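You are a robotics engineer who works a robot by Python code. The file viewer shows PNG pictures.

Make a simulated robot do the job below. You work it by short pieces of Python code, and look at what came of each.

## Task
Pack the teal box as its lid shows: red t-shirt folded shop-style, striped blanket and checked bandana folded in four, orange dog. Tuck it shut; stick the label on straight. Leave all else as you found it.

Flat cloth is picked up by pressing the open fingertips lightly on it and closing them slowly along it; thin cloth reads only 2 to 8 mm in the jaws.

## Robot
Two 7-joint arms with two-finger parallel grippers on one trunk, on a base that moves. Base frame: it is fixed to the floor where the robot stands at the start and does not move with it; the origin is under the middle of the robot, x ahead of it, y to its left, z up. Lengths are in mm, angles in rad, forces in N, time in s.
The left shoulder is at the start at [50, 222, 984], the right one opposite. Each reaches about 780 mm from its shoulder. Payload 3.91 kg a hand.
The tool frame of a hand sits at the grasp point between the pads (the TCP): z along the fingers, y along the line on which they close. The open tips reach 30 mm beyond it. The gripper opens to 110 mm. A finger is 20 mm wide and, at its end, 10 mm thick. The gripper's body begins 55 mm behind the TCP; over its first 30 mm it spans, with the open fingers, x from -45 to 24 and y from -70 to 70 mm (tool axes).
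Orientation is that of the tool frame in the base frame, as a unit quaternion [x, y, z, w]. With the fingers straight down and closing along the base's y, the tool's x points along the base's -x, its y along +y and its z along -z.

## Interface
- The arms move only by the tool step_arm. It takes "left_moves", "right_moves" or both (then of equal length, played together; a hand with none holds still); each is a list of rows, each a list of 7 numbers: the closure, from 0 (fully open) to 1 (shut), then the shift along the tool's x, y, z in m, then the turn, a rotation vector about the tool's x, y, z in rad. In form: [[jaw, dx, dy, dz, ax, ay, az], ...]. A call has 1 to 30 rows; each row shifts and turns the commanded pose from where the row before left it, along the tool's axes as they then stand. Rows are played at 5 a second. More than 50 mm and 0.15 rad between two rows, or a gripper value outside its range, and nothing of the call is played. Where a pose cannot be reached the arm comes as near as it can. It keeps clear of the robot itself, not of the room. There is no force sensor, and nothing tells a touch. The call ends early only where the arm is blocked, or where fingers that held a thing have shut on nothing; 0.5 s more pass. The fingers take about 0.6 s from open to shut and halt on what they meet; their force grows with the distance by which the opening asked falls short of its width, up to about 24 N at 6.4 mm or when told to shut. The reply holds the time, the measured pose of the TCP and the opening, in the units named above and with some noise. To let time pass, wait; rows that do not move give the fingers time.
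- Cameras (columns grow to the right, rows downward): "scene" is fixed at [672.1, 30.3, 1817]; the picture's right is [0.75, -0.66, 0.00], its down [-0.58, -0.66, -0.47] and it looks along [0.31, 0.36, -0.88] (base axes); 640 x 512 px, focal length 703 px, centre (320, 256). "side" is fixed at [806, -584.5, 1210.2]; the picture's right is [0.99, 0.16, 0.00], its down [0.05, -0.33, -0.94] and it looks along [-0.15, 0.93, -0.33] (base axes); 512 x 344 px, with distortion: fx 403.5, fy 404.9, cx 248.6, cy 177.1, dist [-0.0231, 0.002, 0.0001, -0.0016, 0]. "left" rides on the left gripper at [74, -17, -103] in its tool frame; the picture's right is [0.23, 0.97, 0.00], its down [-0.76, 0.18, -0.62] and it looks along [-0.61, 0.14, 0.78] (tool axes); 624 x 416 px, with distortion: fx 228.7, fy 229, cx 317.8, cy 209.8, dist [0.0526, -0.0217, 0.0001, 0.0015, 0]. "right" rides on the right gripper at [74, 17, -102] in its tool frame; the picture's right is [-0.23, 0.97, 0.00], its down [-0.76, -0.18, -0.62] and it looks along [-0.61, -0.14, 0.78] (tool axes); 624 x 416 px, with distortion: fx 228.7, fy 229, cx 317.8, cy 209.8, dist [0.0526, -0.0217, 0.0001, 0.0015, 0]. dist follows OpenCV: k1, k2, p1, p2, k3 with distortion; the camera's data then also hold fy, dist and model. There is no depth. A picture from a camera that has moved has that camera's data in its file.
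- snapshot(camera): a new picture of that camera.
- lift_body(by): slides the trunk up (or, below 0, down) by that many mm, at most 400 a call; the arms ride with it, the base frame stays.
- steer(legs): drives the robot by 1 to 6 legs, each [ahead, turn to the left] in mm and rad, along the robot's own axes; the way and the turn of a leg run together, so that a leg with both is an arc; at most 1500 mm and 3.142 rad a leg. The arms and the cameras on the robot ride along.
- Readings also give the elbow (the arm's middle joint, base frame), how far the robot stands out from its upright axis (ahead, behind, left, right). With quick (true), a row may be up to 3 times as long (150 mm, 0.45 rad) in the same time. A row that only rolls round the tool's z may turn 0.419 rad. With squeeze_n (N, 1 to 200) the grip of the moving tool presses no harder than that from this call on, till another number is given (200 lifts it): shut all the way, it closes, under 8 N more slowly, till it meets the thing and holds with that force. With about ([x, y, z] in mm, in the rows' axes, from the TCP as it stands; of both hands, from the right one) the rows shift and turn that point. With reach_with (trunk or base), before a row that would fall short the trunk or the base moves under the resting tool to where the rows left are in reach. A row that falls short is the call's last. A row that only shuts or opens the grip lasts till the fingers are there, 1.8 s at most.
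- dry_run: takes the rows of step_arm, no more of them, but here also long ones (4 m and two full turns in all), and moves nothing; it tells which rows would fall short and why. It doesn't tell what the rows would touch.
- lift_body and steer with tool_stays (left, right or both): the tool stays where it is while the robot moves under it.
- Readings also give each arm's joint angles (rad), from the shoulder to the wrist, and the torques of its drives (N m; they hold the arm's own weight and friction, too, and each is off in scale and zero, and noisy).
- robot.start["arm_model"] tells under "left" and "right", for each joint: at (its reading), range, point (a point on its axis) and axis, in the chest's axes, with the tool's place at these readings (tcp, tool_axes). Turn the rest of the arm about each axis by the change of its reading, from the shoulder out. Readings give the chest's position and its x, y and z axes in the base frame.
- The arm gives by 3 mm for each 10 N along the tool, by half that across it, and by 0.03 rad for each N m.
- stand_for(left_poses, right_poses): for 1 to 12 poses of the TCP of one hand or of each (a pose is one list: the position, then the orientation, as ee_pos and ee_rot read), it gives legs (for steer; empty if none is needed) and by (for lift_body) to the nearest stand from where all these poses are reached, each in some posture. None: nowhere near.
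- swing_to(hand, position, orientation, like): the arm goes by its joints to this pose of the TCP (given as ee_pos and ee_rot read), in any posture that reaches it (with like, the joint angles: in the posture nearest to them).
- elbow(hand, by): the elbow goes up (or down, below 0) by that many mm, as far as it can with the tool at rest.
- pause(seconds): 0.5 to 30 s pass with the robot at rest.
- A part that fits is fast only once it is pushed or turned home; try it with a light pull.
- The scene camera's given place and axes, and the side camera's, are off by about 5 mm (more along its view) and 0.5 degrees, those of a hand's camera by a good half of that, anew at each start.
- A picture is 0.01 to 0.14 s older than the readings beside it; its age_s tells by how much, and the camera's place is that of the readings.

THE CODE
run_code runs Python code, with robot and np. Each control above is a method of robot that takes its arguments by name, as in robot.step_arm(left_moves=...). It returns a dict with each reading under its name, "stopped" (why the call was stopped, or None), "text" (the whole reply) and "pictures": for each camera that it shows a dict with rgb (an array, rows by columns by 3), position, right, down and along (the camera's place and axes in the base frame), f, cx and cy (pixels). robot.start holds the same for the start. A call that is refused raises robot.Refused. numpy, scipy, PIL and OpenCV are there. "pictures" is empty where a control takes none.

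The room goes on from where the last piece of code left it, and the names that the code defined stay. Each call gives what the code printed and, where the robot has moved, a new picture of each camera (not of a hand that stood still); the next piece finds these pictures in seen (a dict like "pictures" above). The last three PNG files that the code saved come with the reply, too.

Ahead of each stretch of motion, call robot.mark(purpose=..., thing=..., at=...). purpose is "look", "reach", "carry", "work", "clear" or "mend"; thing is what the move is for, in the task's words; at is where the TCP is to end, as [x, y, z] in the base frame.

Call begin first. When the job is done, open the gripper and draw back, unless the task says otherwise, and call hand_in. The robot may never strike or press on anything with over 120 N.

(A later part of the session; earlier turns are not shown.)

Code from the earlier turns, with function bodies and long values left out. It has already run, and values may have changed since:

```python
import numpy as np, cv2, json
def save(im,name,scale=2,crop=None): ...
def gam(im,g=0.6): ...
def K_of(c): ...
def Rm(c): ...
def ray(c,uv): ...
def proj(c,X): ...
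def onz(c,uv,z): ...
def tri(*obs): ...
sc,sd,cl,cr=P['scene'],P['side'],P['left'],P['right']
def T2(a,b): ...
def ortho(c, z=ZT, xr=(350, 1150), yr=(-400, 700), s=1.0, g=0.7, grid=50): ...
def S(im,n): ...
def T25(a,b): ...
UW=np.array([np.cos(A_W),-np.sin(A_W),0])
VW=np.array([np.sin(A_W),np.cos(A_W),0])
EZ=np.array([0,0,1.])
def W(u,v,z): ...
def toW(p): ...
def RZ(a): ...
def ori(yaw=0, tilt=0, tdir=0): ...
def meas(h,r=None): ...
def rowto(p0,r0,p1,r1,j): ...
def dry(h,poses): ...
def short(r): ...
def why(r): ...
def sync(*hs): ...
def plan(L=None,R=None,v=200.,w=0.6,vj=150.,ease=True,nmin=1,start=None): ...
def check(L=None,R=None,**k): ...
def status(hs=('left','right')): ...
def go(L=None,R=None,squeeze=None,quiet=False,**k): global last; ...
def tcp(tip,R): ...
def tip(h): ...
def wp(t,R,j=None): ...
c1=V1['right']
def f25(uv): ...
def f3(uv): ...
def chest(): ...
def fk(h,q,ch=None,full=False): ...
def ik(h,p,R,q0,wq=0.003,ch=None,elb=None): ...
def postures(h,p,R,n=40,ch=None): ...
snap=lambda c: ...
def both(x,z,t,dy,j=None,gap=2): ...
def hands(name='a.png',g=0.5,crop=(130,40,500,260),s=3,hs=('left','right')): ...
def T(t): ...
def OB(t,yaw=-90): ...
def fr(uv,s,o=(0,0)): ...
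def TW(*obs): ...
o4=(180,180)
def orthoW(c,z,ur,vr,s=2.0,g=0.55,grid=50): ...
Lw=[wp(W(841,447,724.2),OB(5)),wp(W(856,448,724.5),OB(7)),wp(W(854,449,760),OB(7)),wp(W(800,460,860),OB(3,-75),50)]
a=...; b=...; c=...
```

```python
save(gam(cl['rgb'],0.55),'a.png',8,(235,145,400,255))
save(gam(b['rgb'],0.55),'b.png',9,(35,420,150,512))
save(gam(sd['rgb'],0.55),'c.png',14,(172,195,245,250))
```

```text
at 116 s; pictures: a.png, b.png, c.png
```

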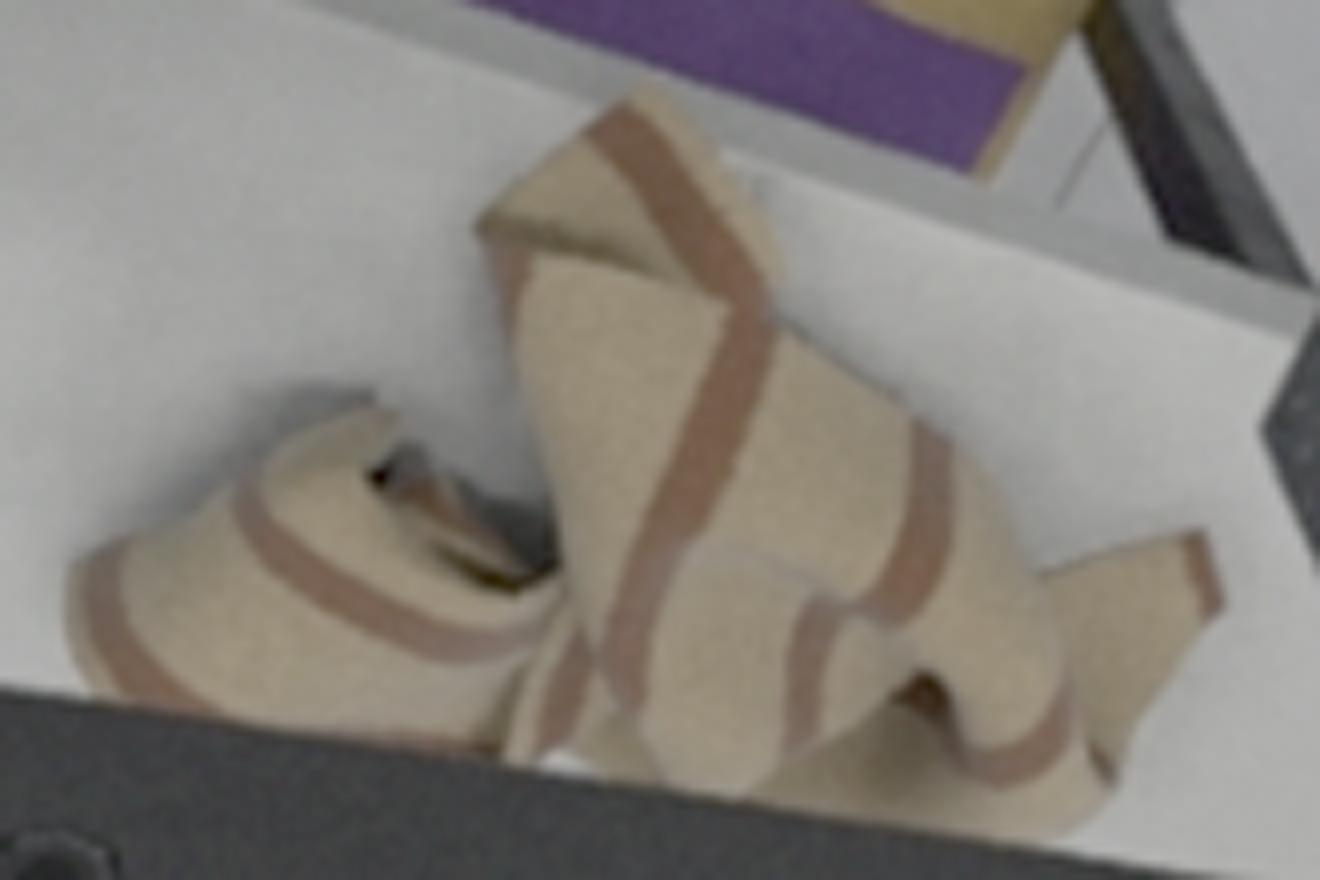

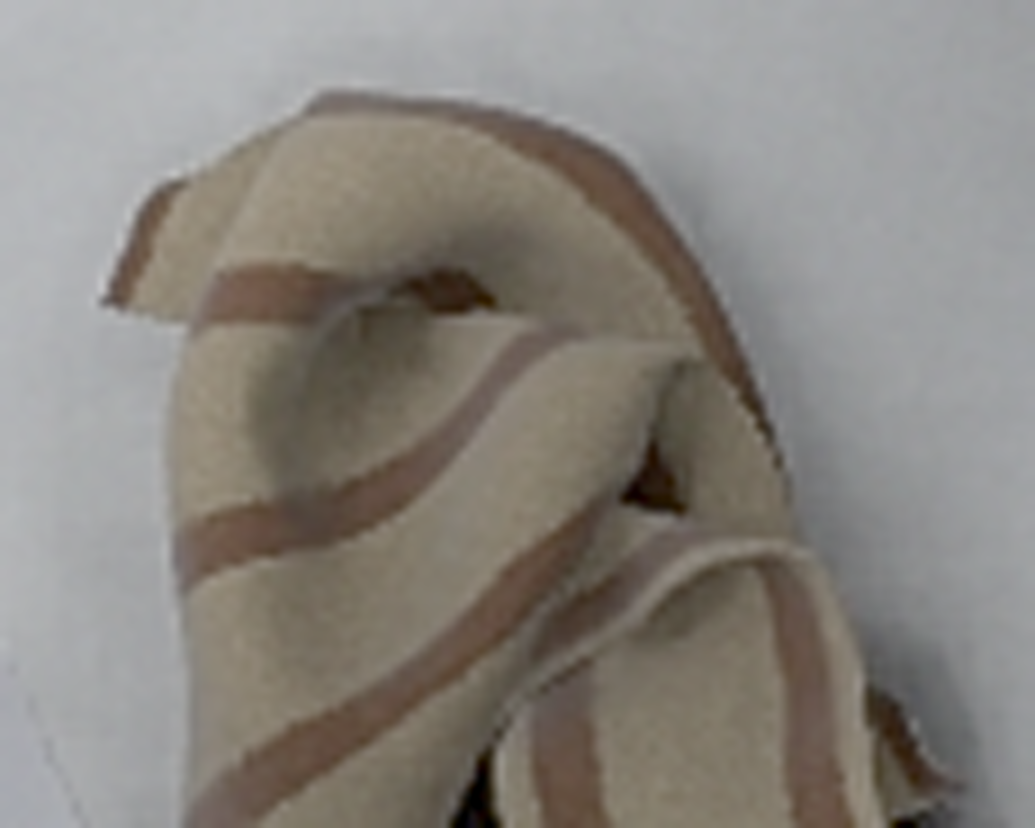

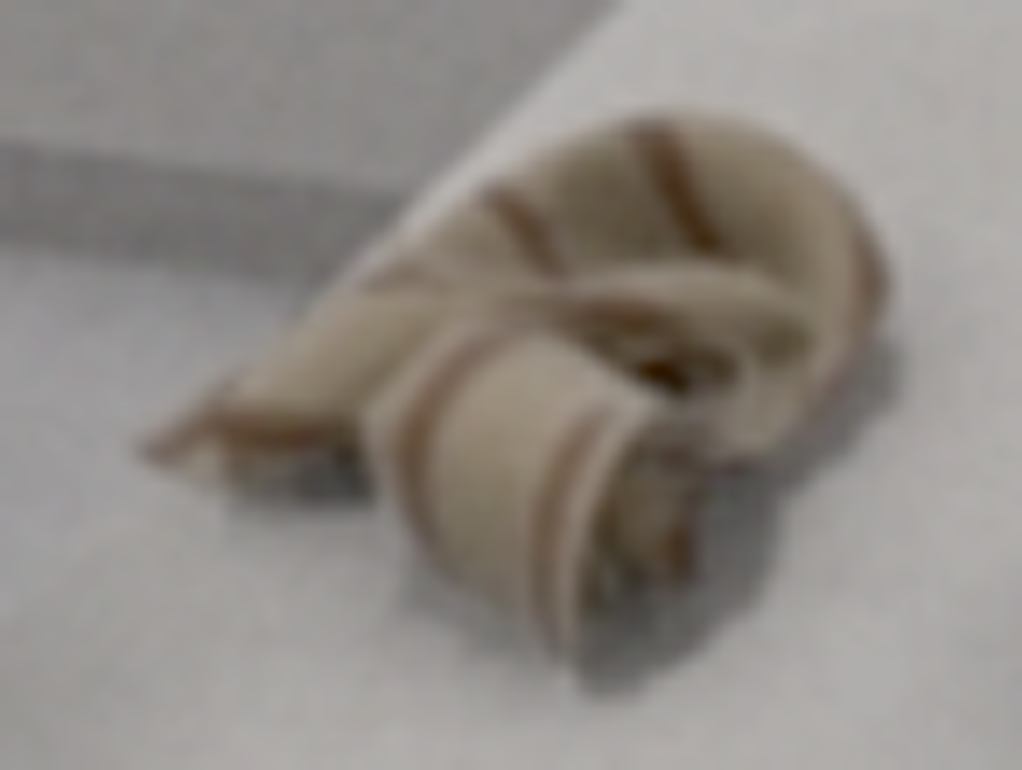

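```python
Lw=[wp((700,390,865),ori(-45,5,180),70),wp((555,420,850),ori(0,15,180),80)]
Rw=[wp((660,20,850),ori(-140),55),wp((590,190,820),ori(-180+60,0,0),50)]
Rw=[wp((660,20,850),ori(-172),55),wp((590,190,830),ori(-200,10,90),50)]
if check(L=Lw,R=Rw):
    robot.mark(purpose="reach",thing="striped blanket",at=[560,420,880])
    go(L=Lw,R=Rw)
    a=snap('left');b=snap('right');VB={'left':a,'right':b,'scene':snap('scene'),'side':snap('side')}
    save(gam(a['rgb'],0.55),'a.png',5,(190,10,470,210))
    S(ortho(a,z=725,xr=(430,630),yr=(280,540),s=4.5,g=0.55),'b.png')
    save(gam(b['rgb'],0.5),'c.png',2)
```

```text
dry 14 rows: every row is in reach
left tcp [562.8 419.7 878.8] err [ 0.04 -0.3  -0.18] rot err mrad [ 2.5  -5.15  3.7 ] grip 78.3 | q [1.871, 1.23, -1.62, 2.145, 2.005, -1.847, 1.045] | tq [8.6, -1.65, 6.82, -1.34, 0.19, -0.3, -0.12] elbow [440.0, 648.0, 1018.0]
right tcp [589.7 185.2 859.7] err [-0.3   0.41  0.16] rot err mrad [-1.26  1.65  4.05] grip 50.2 | q [1.637, 0.239, -1.428, 1.854, -1.459, 1.531, 1.904] | tq [16.98, 0.62, 6.76, -0.45, 0.04, -0.2, -0.15] elbow [567.0, -132.0, 1006.0]
t 119.2 chest [243.2, 163.7, 983.9]
at 119 s; pictures: scene, right, left, side, a.png, b.png, c.png
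```

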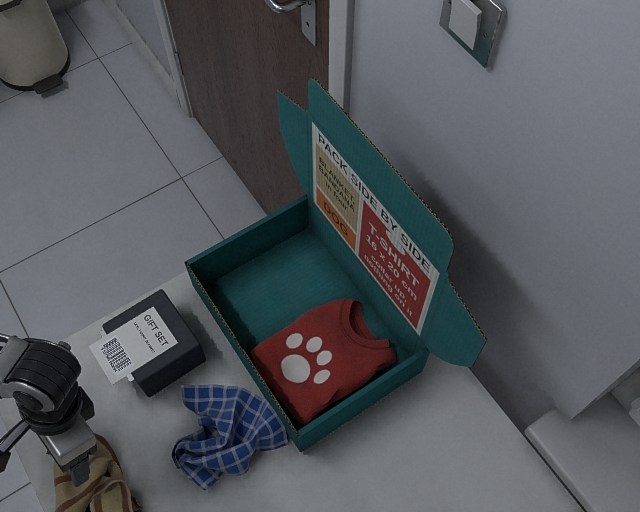

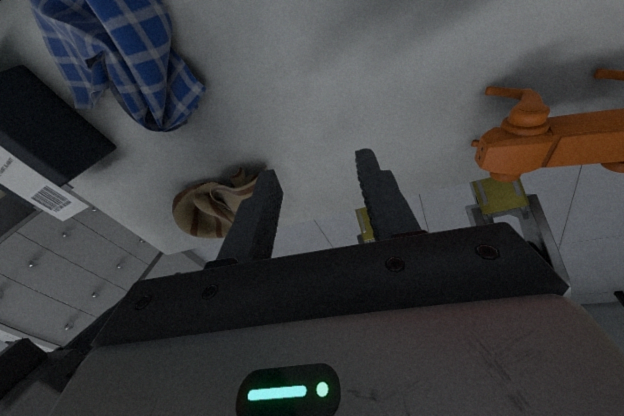

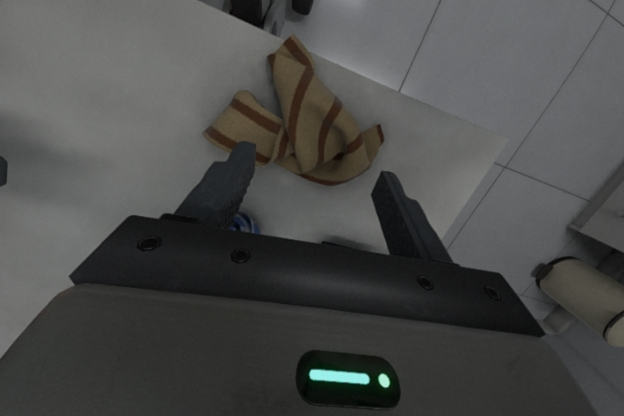

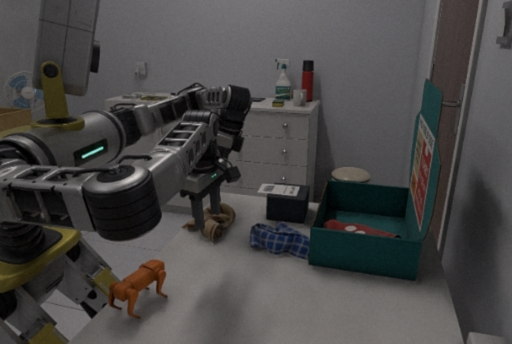

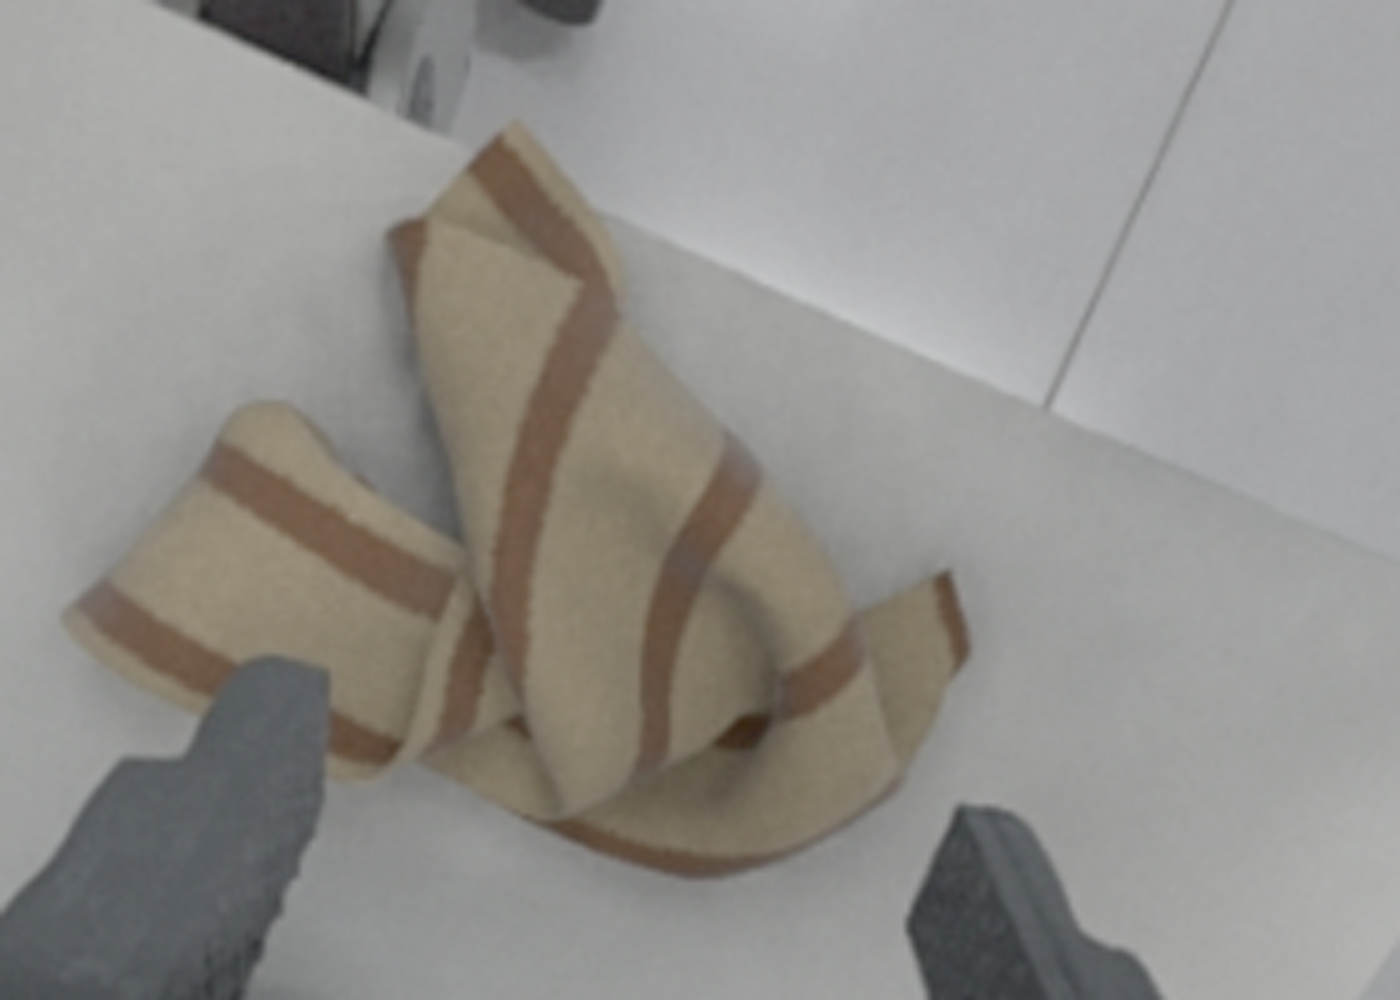

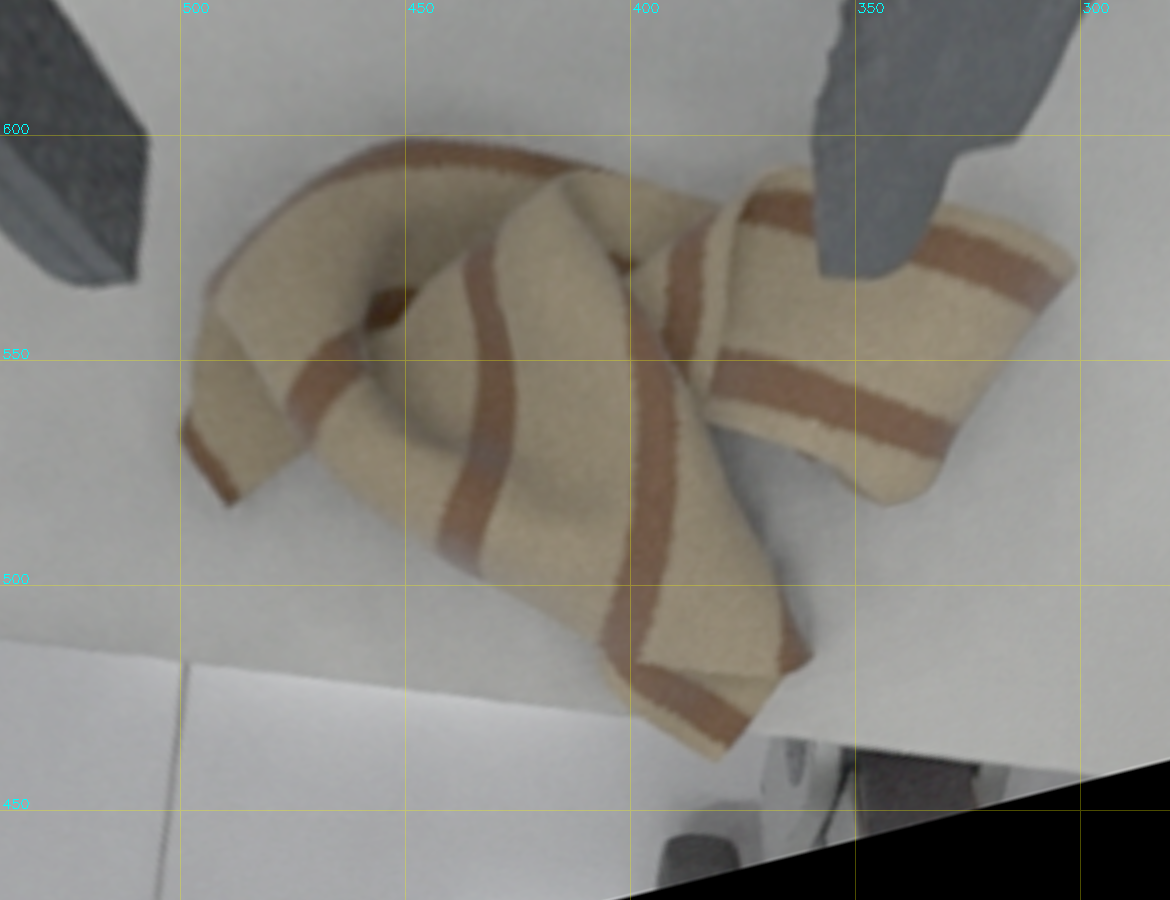

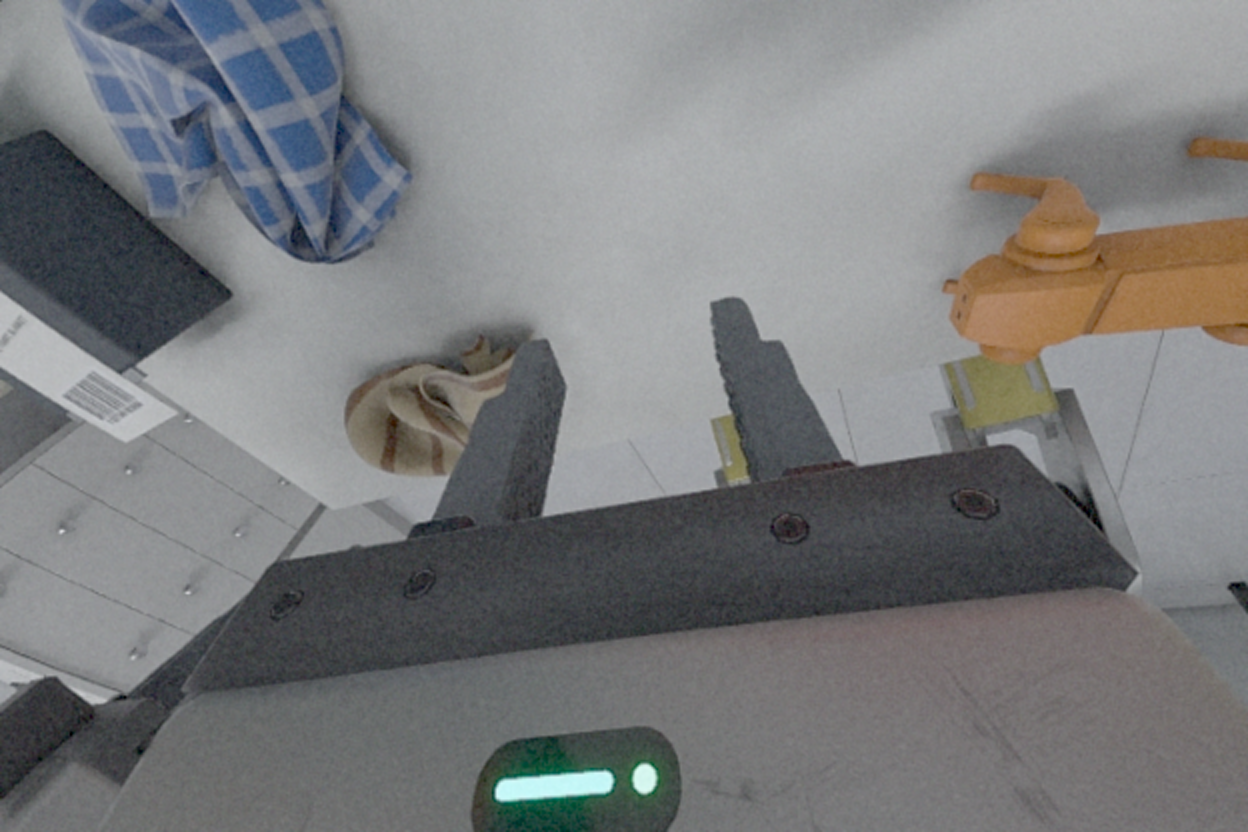

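```python
aB=VB['left']
fa=lambda uv: fr(uv,5,(190,10)); f0=lambda uv: fr(uv,8,(235,145)); fs=lambda uv: fr(uv,14,(172,195)); fc=lambda uv: fr(uv,9,(35,420))
print('B tip',tri((aB,fa((517,120))),(cl,f0((650,85)))),tri((aB,fa((517,120))),(sd,fs((138,455)))))
print('B stripe at end',tri((aB,fa((470,172))),(cl,f0((585,135)))))
print('turn',tri((aB,fa((385,235))),(cl,f0((478,228)))))
print('flap edge/stripe3',tri((aB,fa((582,282))),(cl,f0((730,303)))))
print('A tip',tri((aB,fa((62,617))),(c1,f25((1210,103)))),tri((aB,fa((62,617))),(sd,fs((565,668)))))
print('A stripe2',tri((aB,fa((212,460))),(cl,f0((240,490)))))
print('A turn',tri((aB,fa((270,403))),(cl,f0((380,410)))))
print('arch top',tri((aB,fa((385,770))),(sc,fc((800,552)))))
print('C',tri((aB,fa((947,570))),(cl,f0((1203,532)))))
print('D',tri((VB['right'],fr((482,336),2)),(sc,fc((960,787)))))
save(gam(VB['right']['rgb'],0.5),'a.png',10,(165,155,275,245))
save(gam(c1['rgb'],0.5),'b.png',8,(475,0,624,65))
```

```text
B tip (array([457.6, 380.4, 710.7]), [0.4, 0.4]) (array([457.6, 379.9, 708.8]), [0.2, 0.2])
B stripe at end (array([468. , 372.6, 710.1]), [0.4, 0.4])
turn (array([483.4, 359. , 717.5]), [0.8, 0.8])
flap edge/stripe3 (array([482.9, 398.8, 725. ]), [0.5, 0.5])
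A tip (array([569. , 298.7, 718.2]), [2.6, 2.6]) (array([569.1, 296.9, 716.4]), [3.0, 3.0])
A stripe2 (array([531.7, 330.7, 730.2]), [0.5, 0.5])
A turn (array([517.2, 345.2, 724.6]), [5.0, 5.0])
arch top (array([585.2, 374.5, 737.9]), [0.2, 0.2])
C (array([517.2, 493.8, 712. ]), [0.6, 0.6])
D (array([584.2, 333.1, 716. ]), [1.8, 1.8])
at 119 s; pictures: a.png, b.png
```

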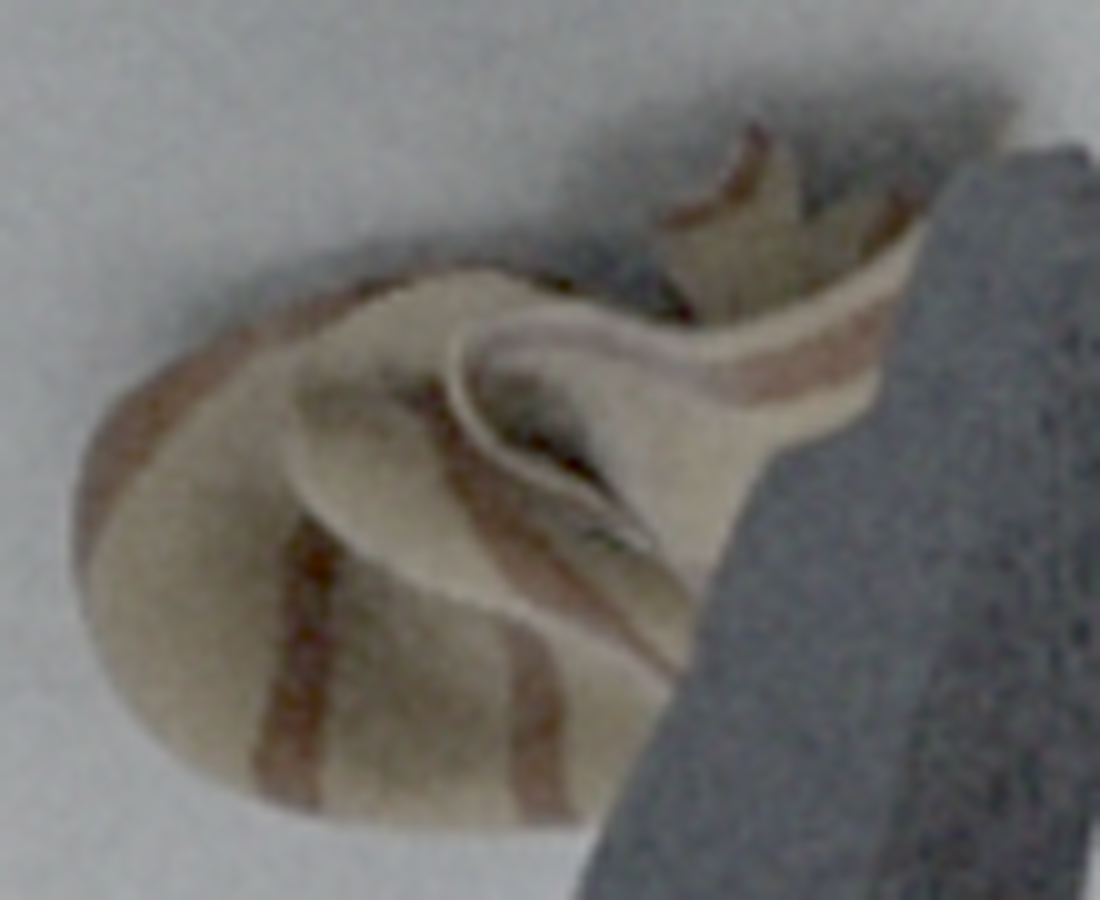

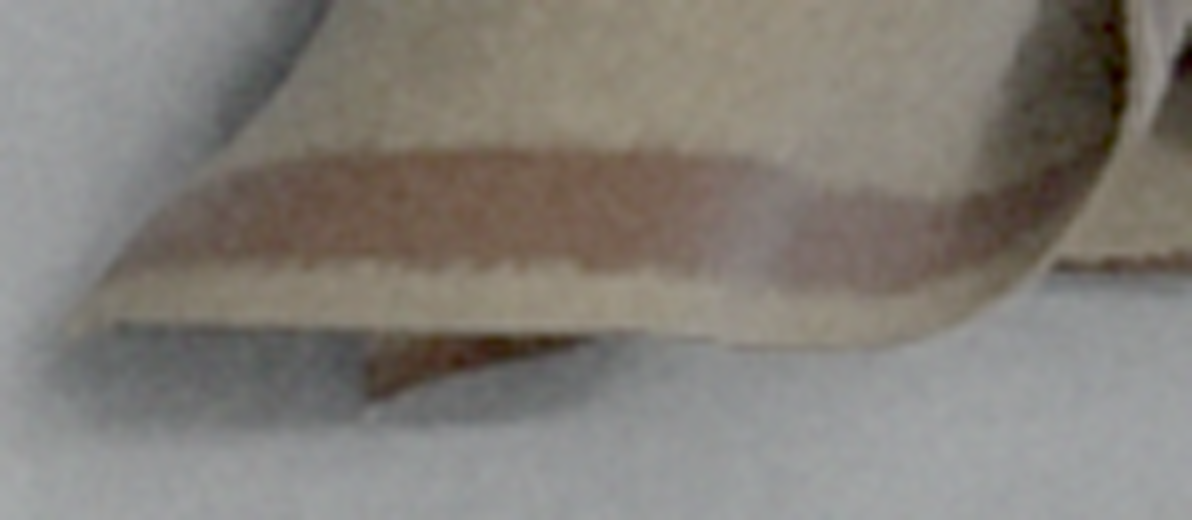

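```python
OA=ori(-87,8,90)
Lw=[wp((570,490,865),ori(-35,5,180),65),wp((590,545,870),ori(-70,10,-90),55),wp((590,545,870),ori(-72,12,-90),55)]
Rw=[wp((580,240,815),ori(-150,10,90),54),wp((564,310,765),ori(-90,8,90),56),wp((563,314,714.5),OA,56)]
if check(L=Lw,R=Rw,v=[200,160,60],w=0.72):
    robot.mark(purpose="reach",thing="striped blanket",at=[563,310,744])
    go(L=Lw,R=Rw,v=[200,160,60],w=0.72)
    _=hands(crop=(130,0,500,260),s=3)
```

```text
dry 19 rows: every row is in reach
left tcp [589.9 551.2 899.1] err [-0.1  -0.04 -0.24] rot err mrad [0.99 2.97 1.1 ] grip 56.4 | q [1.831, 1.618, -1.473, 1.936, 1.89, -1.822, -0.792] | tq [5.9, -1.88, 7.61, -0.51, 0.04, -0.06, -0.05] elbow [333.0, 679.0, 987.0]
right tcp [562.4 310.4 744.2] err [-0.6   0.58 -0.01] rot err mrad [ 1.89  3.78 -1.04] grip 56.2 | q [1.464, -0.192, -1.648, 1.529, -1.684, 1.368, 0.042] | tq [16.35, -0.78, 7.02, 0.69, 0.02, -0.21, -0.07] elbow [569.0, -4.0, 952.0]
t 123.5 chest [243.2, 163.7, 983.9]
at 123 s; pictures: scene, right, left, side, a.png
```

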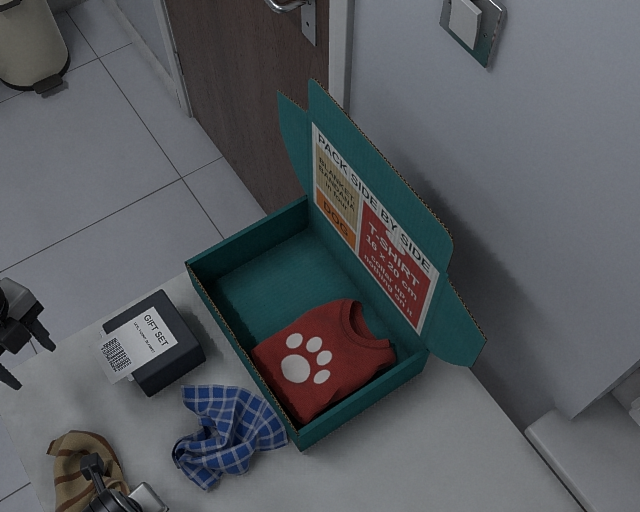

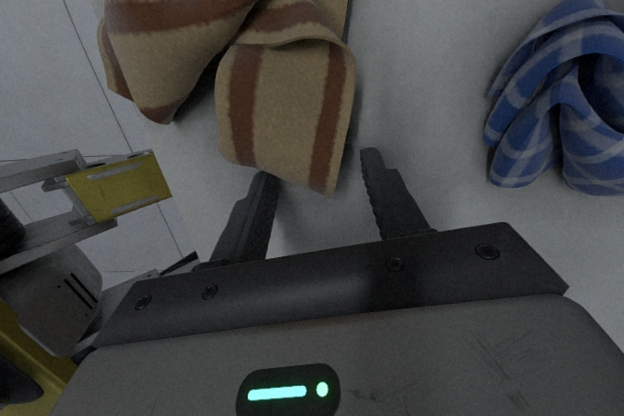

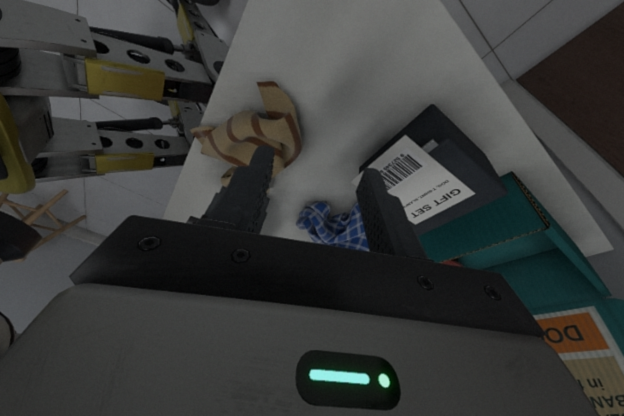

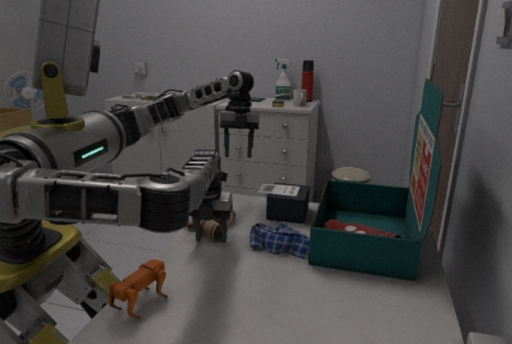

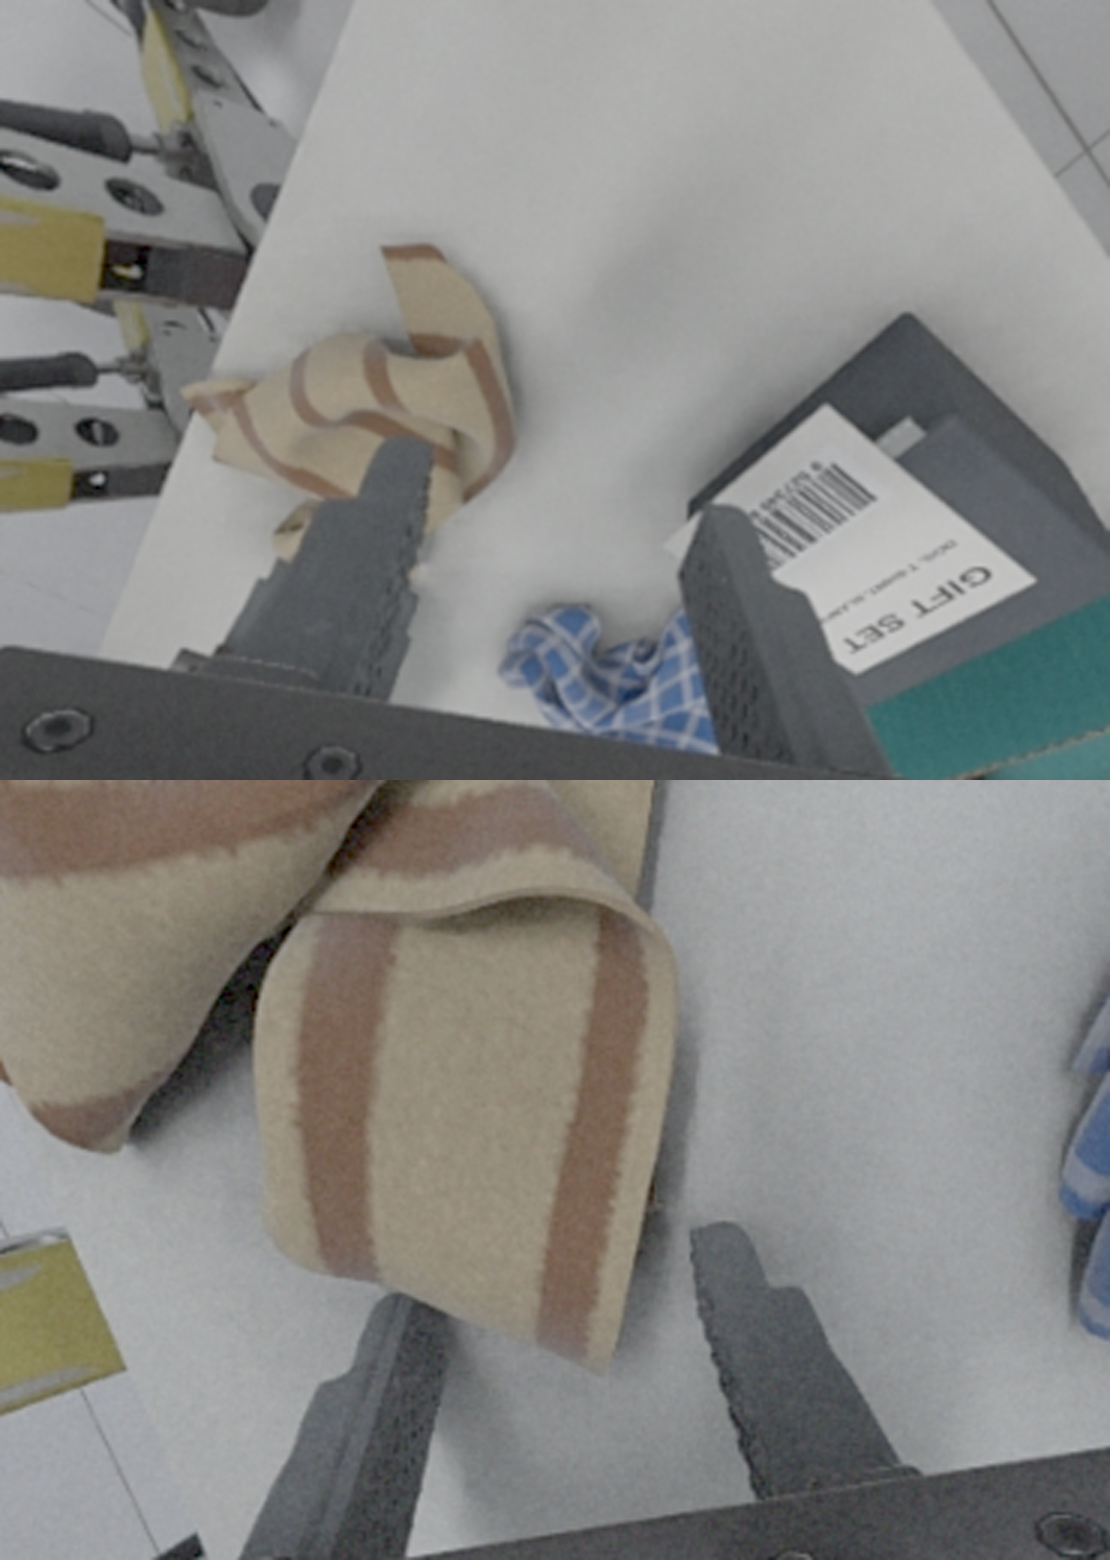

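```python
robot.mark(purpose="work",thing="striped blanket",at=[564,314,744])
go(R=[wp((564,318,714.2),OA,0)],vj=40,ease=False)
_=hands(crop=(130,0,500,260),s=3,hs=('right',))
```

```text
right tcp [563.9 314.5 744.1] err [-0.1   0.68  0.19] rot err mrad [-0.97  0.6   2.95] grip 2.7 | q [1.464, -0.208, -1.648, 1.506, -1.681, 1.372, 0.03] | tq [16.32, -0.63, 6.9, 0.65, 0.03, -0.2, -0.09] elbow [568.0, 0.0, 952.0]
t 130.8 chest [243.3, 163.7, 983.9]
at 131 s; pictures: scene, right, side, a.png
```

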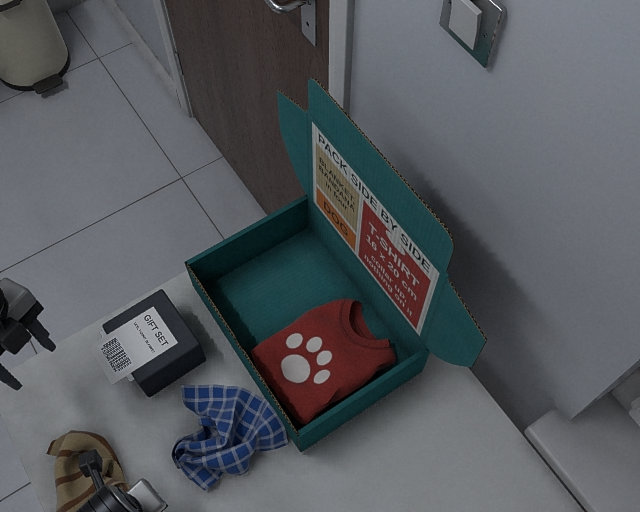

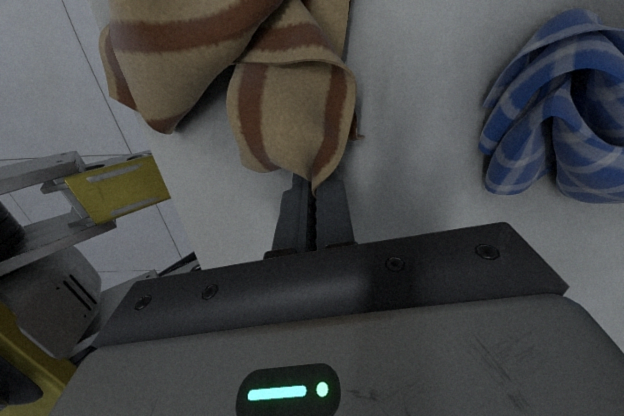

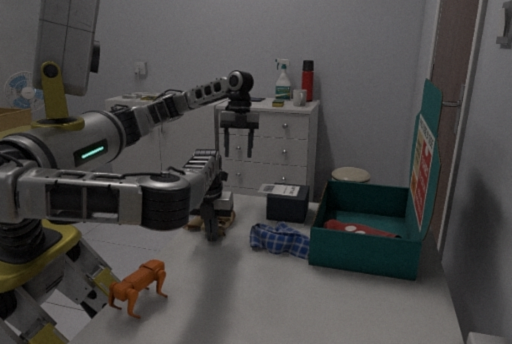

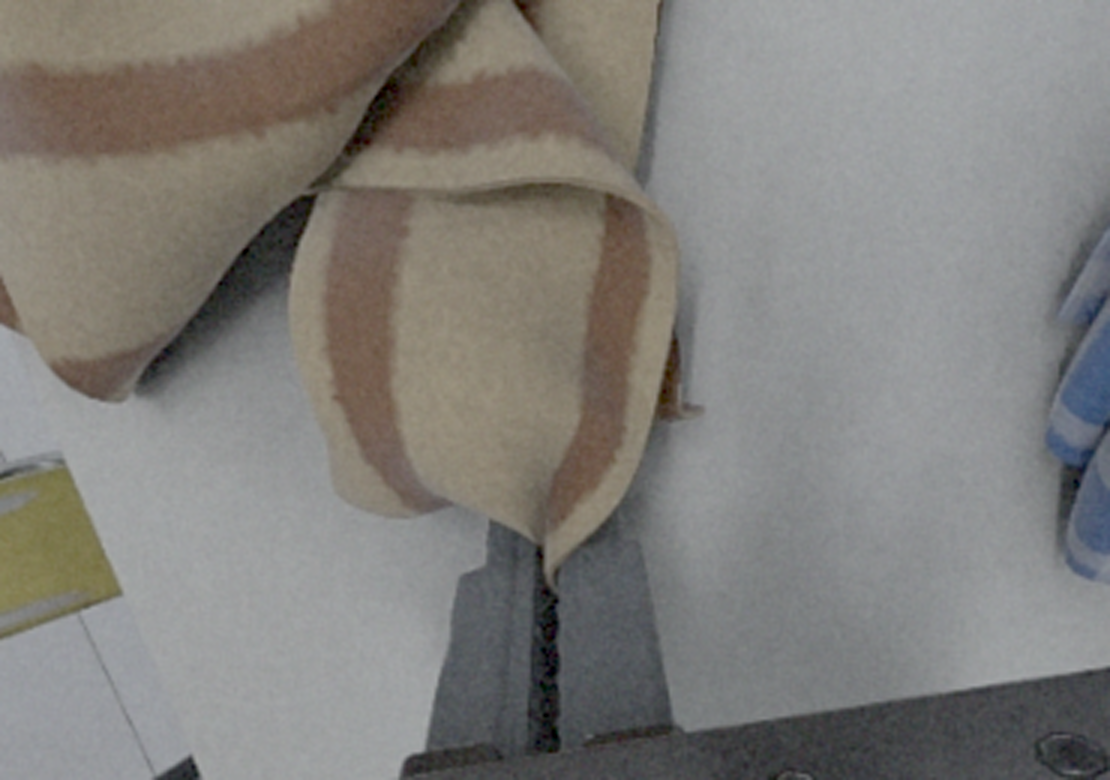

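```python
Rw=[wp((562,325,790),ori(-87,10,90)),wp((575,310,920),ori(-87,16,85)),wp((610,240,1040),ori(-88,24,70)),wp((625,205,1075),ori(-88,26,65))]
Lw=[wp((590,545,870),ori(-74,15,-90),55),wp((592,530,868),ori(-78,28,-88),55),wp((598,490,860),ori(-82,42,-86),55),wp((602,450,850),ori(-85,52,-85),55)]
if check(L=Lw,R=Rw,v=[110,170,170,130]):
    robot.mark(purpose="work",thing="striped blanket",at=[620,193,1102])
    go(L=Lw,R=Rw,v=[110,170,170,130])
    def allpics():
        return {k:snap(k) for k in ('left','right','scene','side')}
    V=allpics()
    save(gam(V['left']['rgb'],0.55),'a.png',4,(170,20,470,280));save(gam(V['side']['rgb'],0.55),'b.png',5,(150,100,310,290));save(gam(V['right']['rgb'],0.5),'c.png',3,(130,0,500,260))
```

```text
dry 15 rows: every row is in reach
left tcp [600.1 473.9 868.7] err [0.16 0.35 0.23] rot err mrad [-1.97 -0.99  4.4 ] grip 56.4 | q [1.827, 1.724, -1.792, 1.922, 2.412, -1.318, -1.311] | tq [4.48, -1.8, 7.82, 0.09, 0.47, -0.02, -0.03] elbow [304.1, 680.0, 974.0]
right tcp [ 618.4  193.7 1102.7] err [-1.04  0.62  0.74] rot err mrad [ 1.31 -3.05  3.79] grip 2.7 | q [1.948, 0.168, -1.016, 1.496, -1.328, 1.744, -0.176] | tq [17.66, 1.14, 5.38, -1.17, -0.13, -0.44, -0.03] elbow [547.0, -113.0, 1103.0]
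t 134.3 chest [243.2, 163.7, 984.6]
at 137 s; pictures: scene, right, left, side, a.png, b.png, c.png
```

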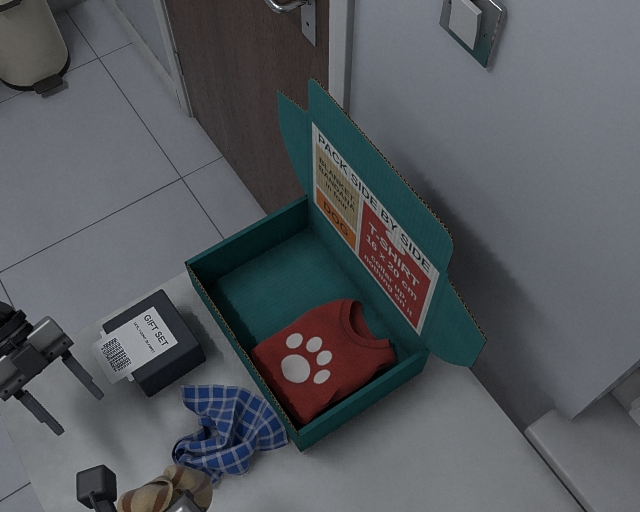

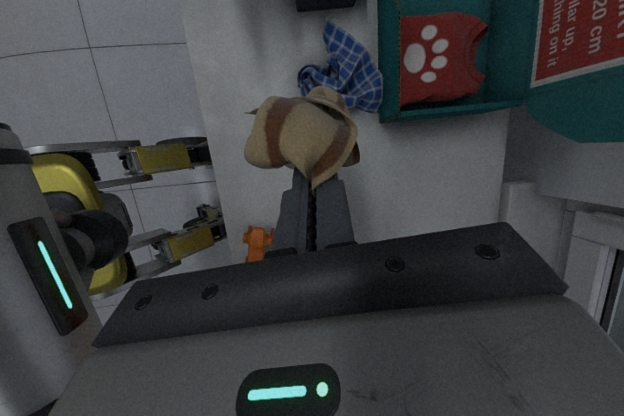

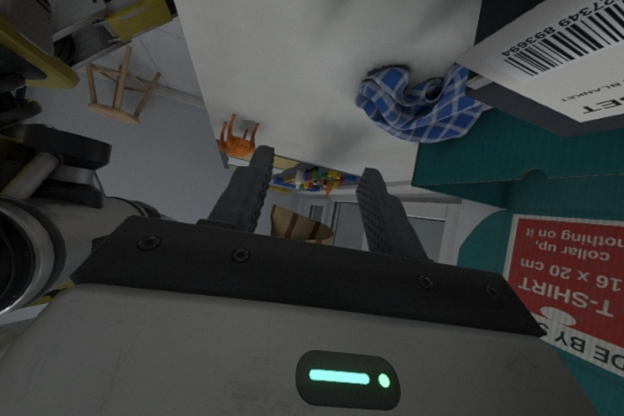

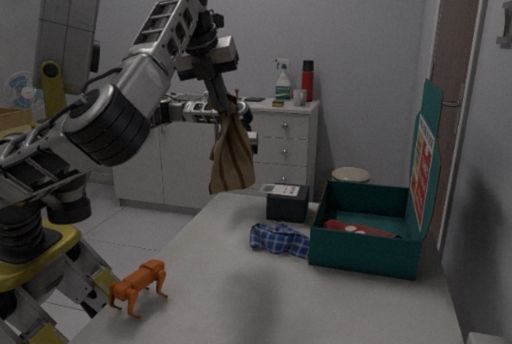

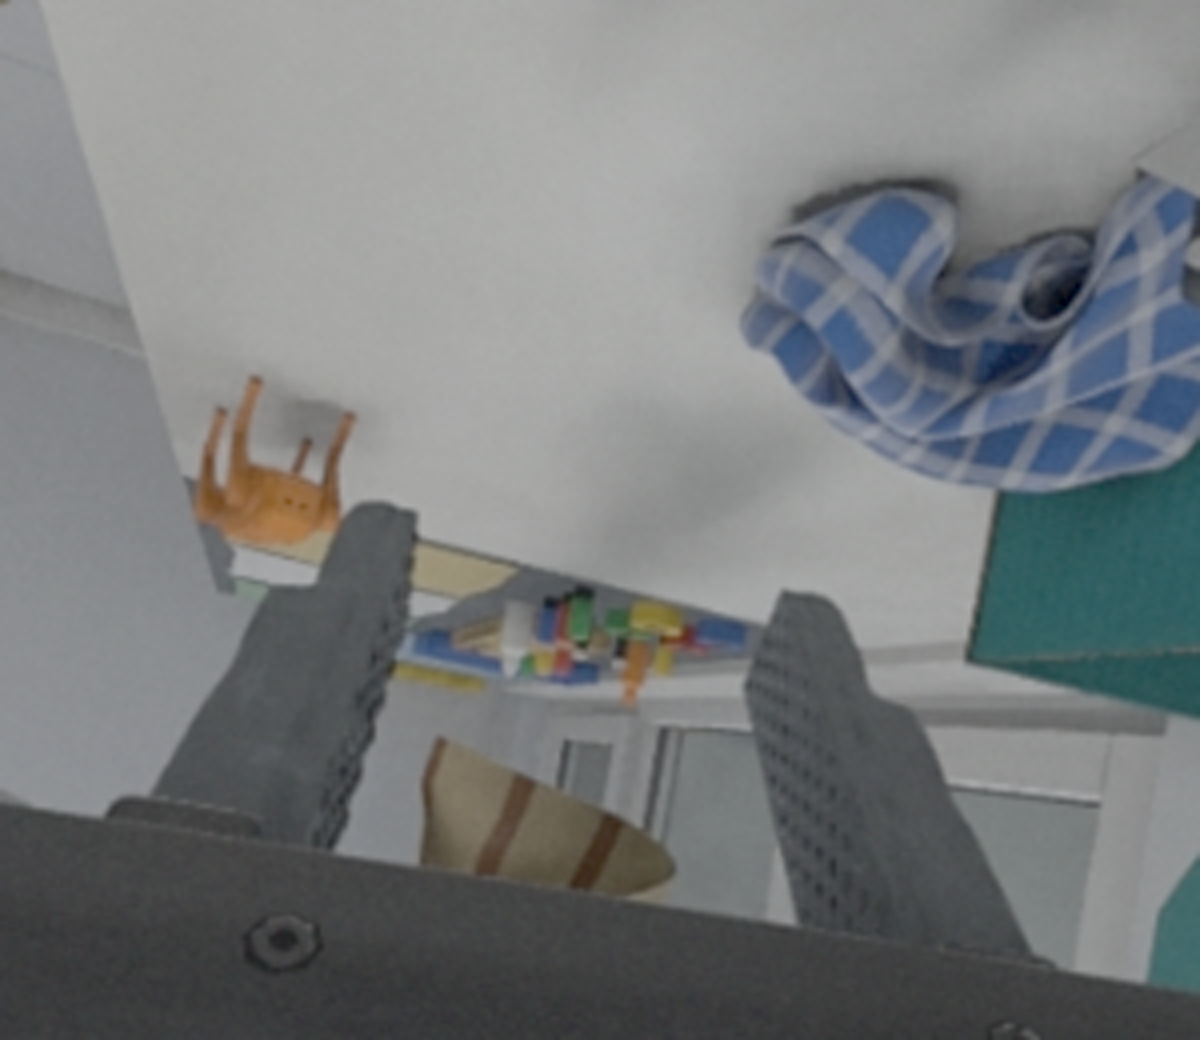

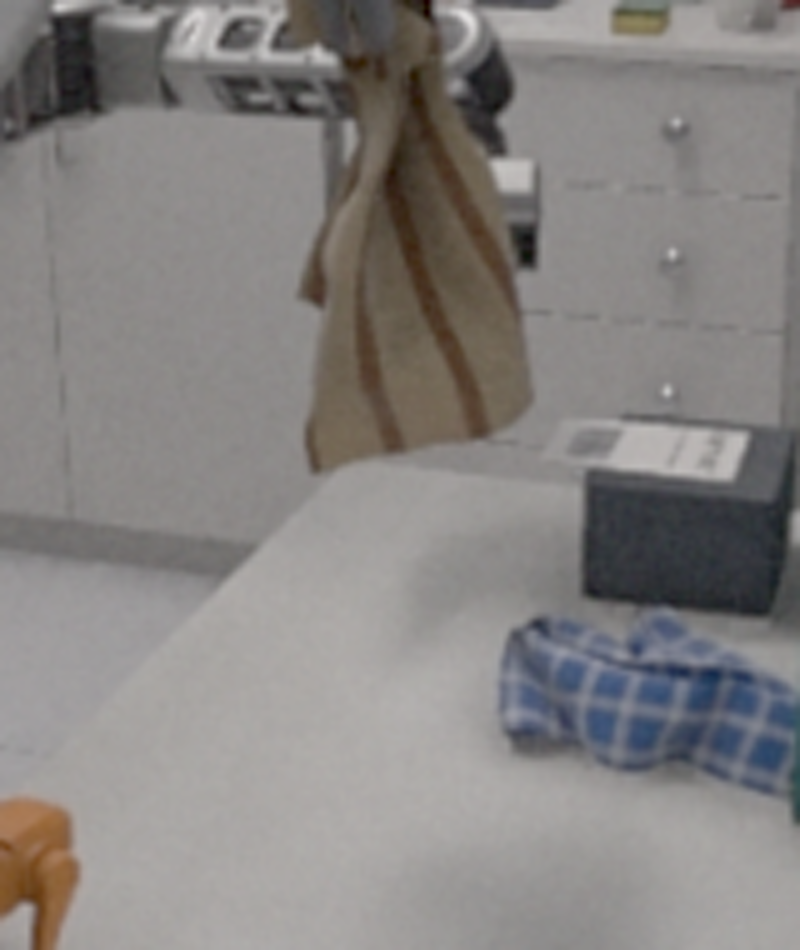

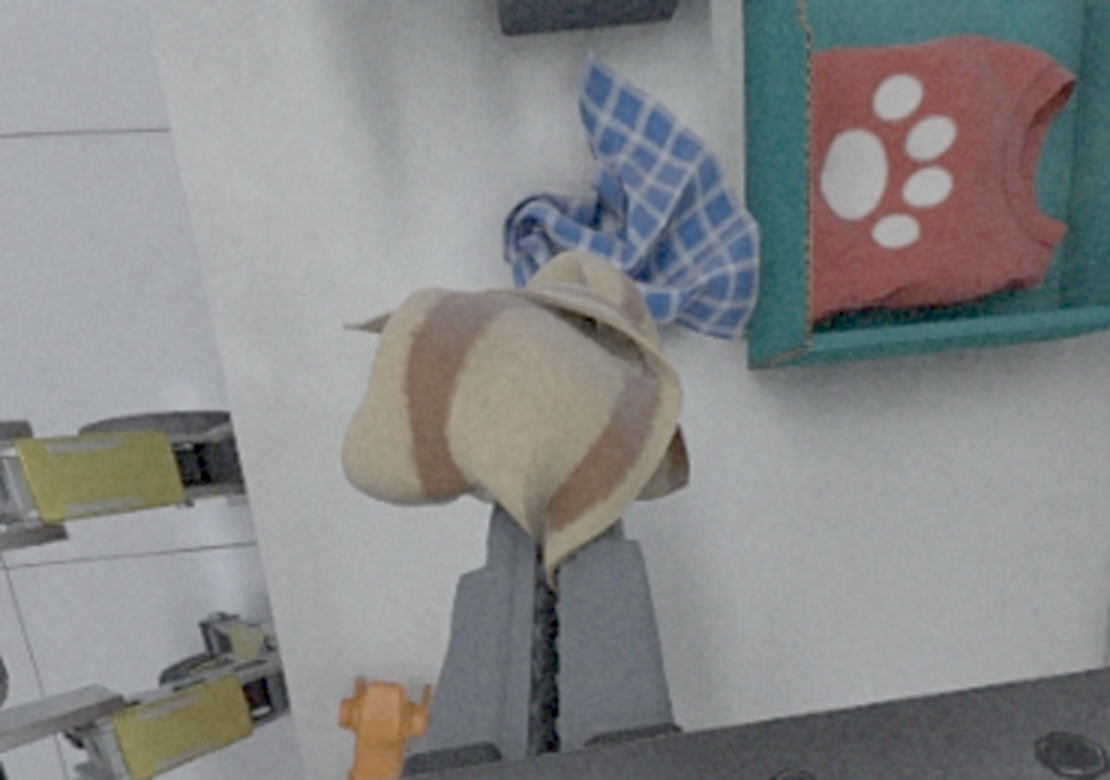

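```python
save(gam(V['side']['rgb'],0.5),'a.png',8,(185,70,280,205));save(gam(V['scene']['rgb'],0.5),'b.png',8,(95,440,235,512))
print('C',tri((V['side'],fr((315,472),5,(150,100))),(V['left'],fr((441,737),4,(170,20)))))
print('tip',tri((V['side'],fr((300,297),5,(150,100))),(V['right'],fr((345,327),3,(130,0)))))
```

```text
C (array([594.9, 223.1, 876.1]), [3.7, 3.7])
tip (array([571.8, 279.9, 940.4]), [0.1, 0.1])
at 137 s; pictures: a.png, b.png
```

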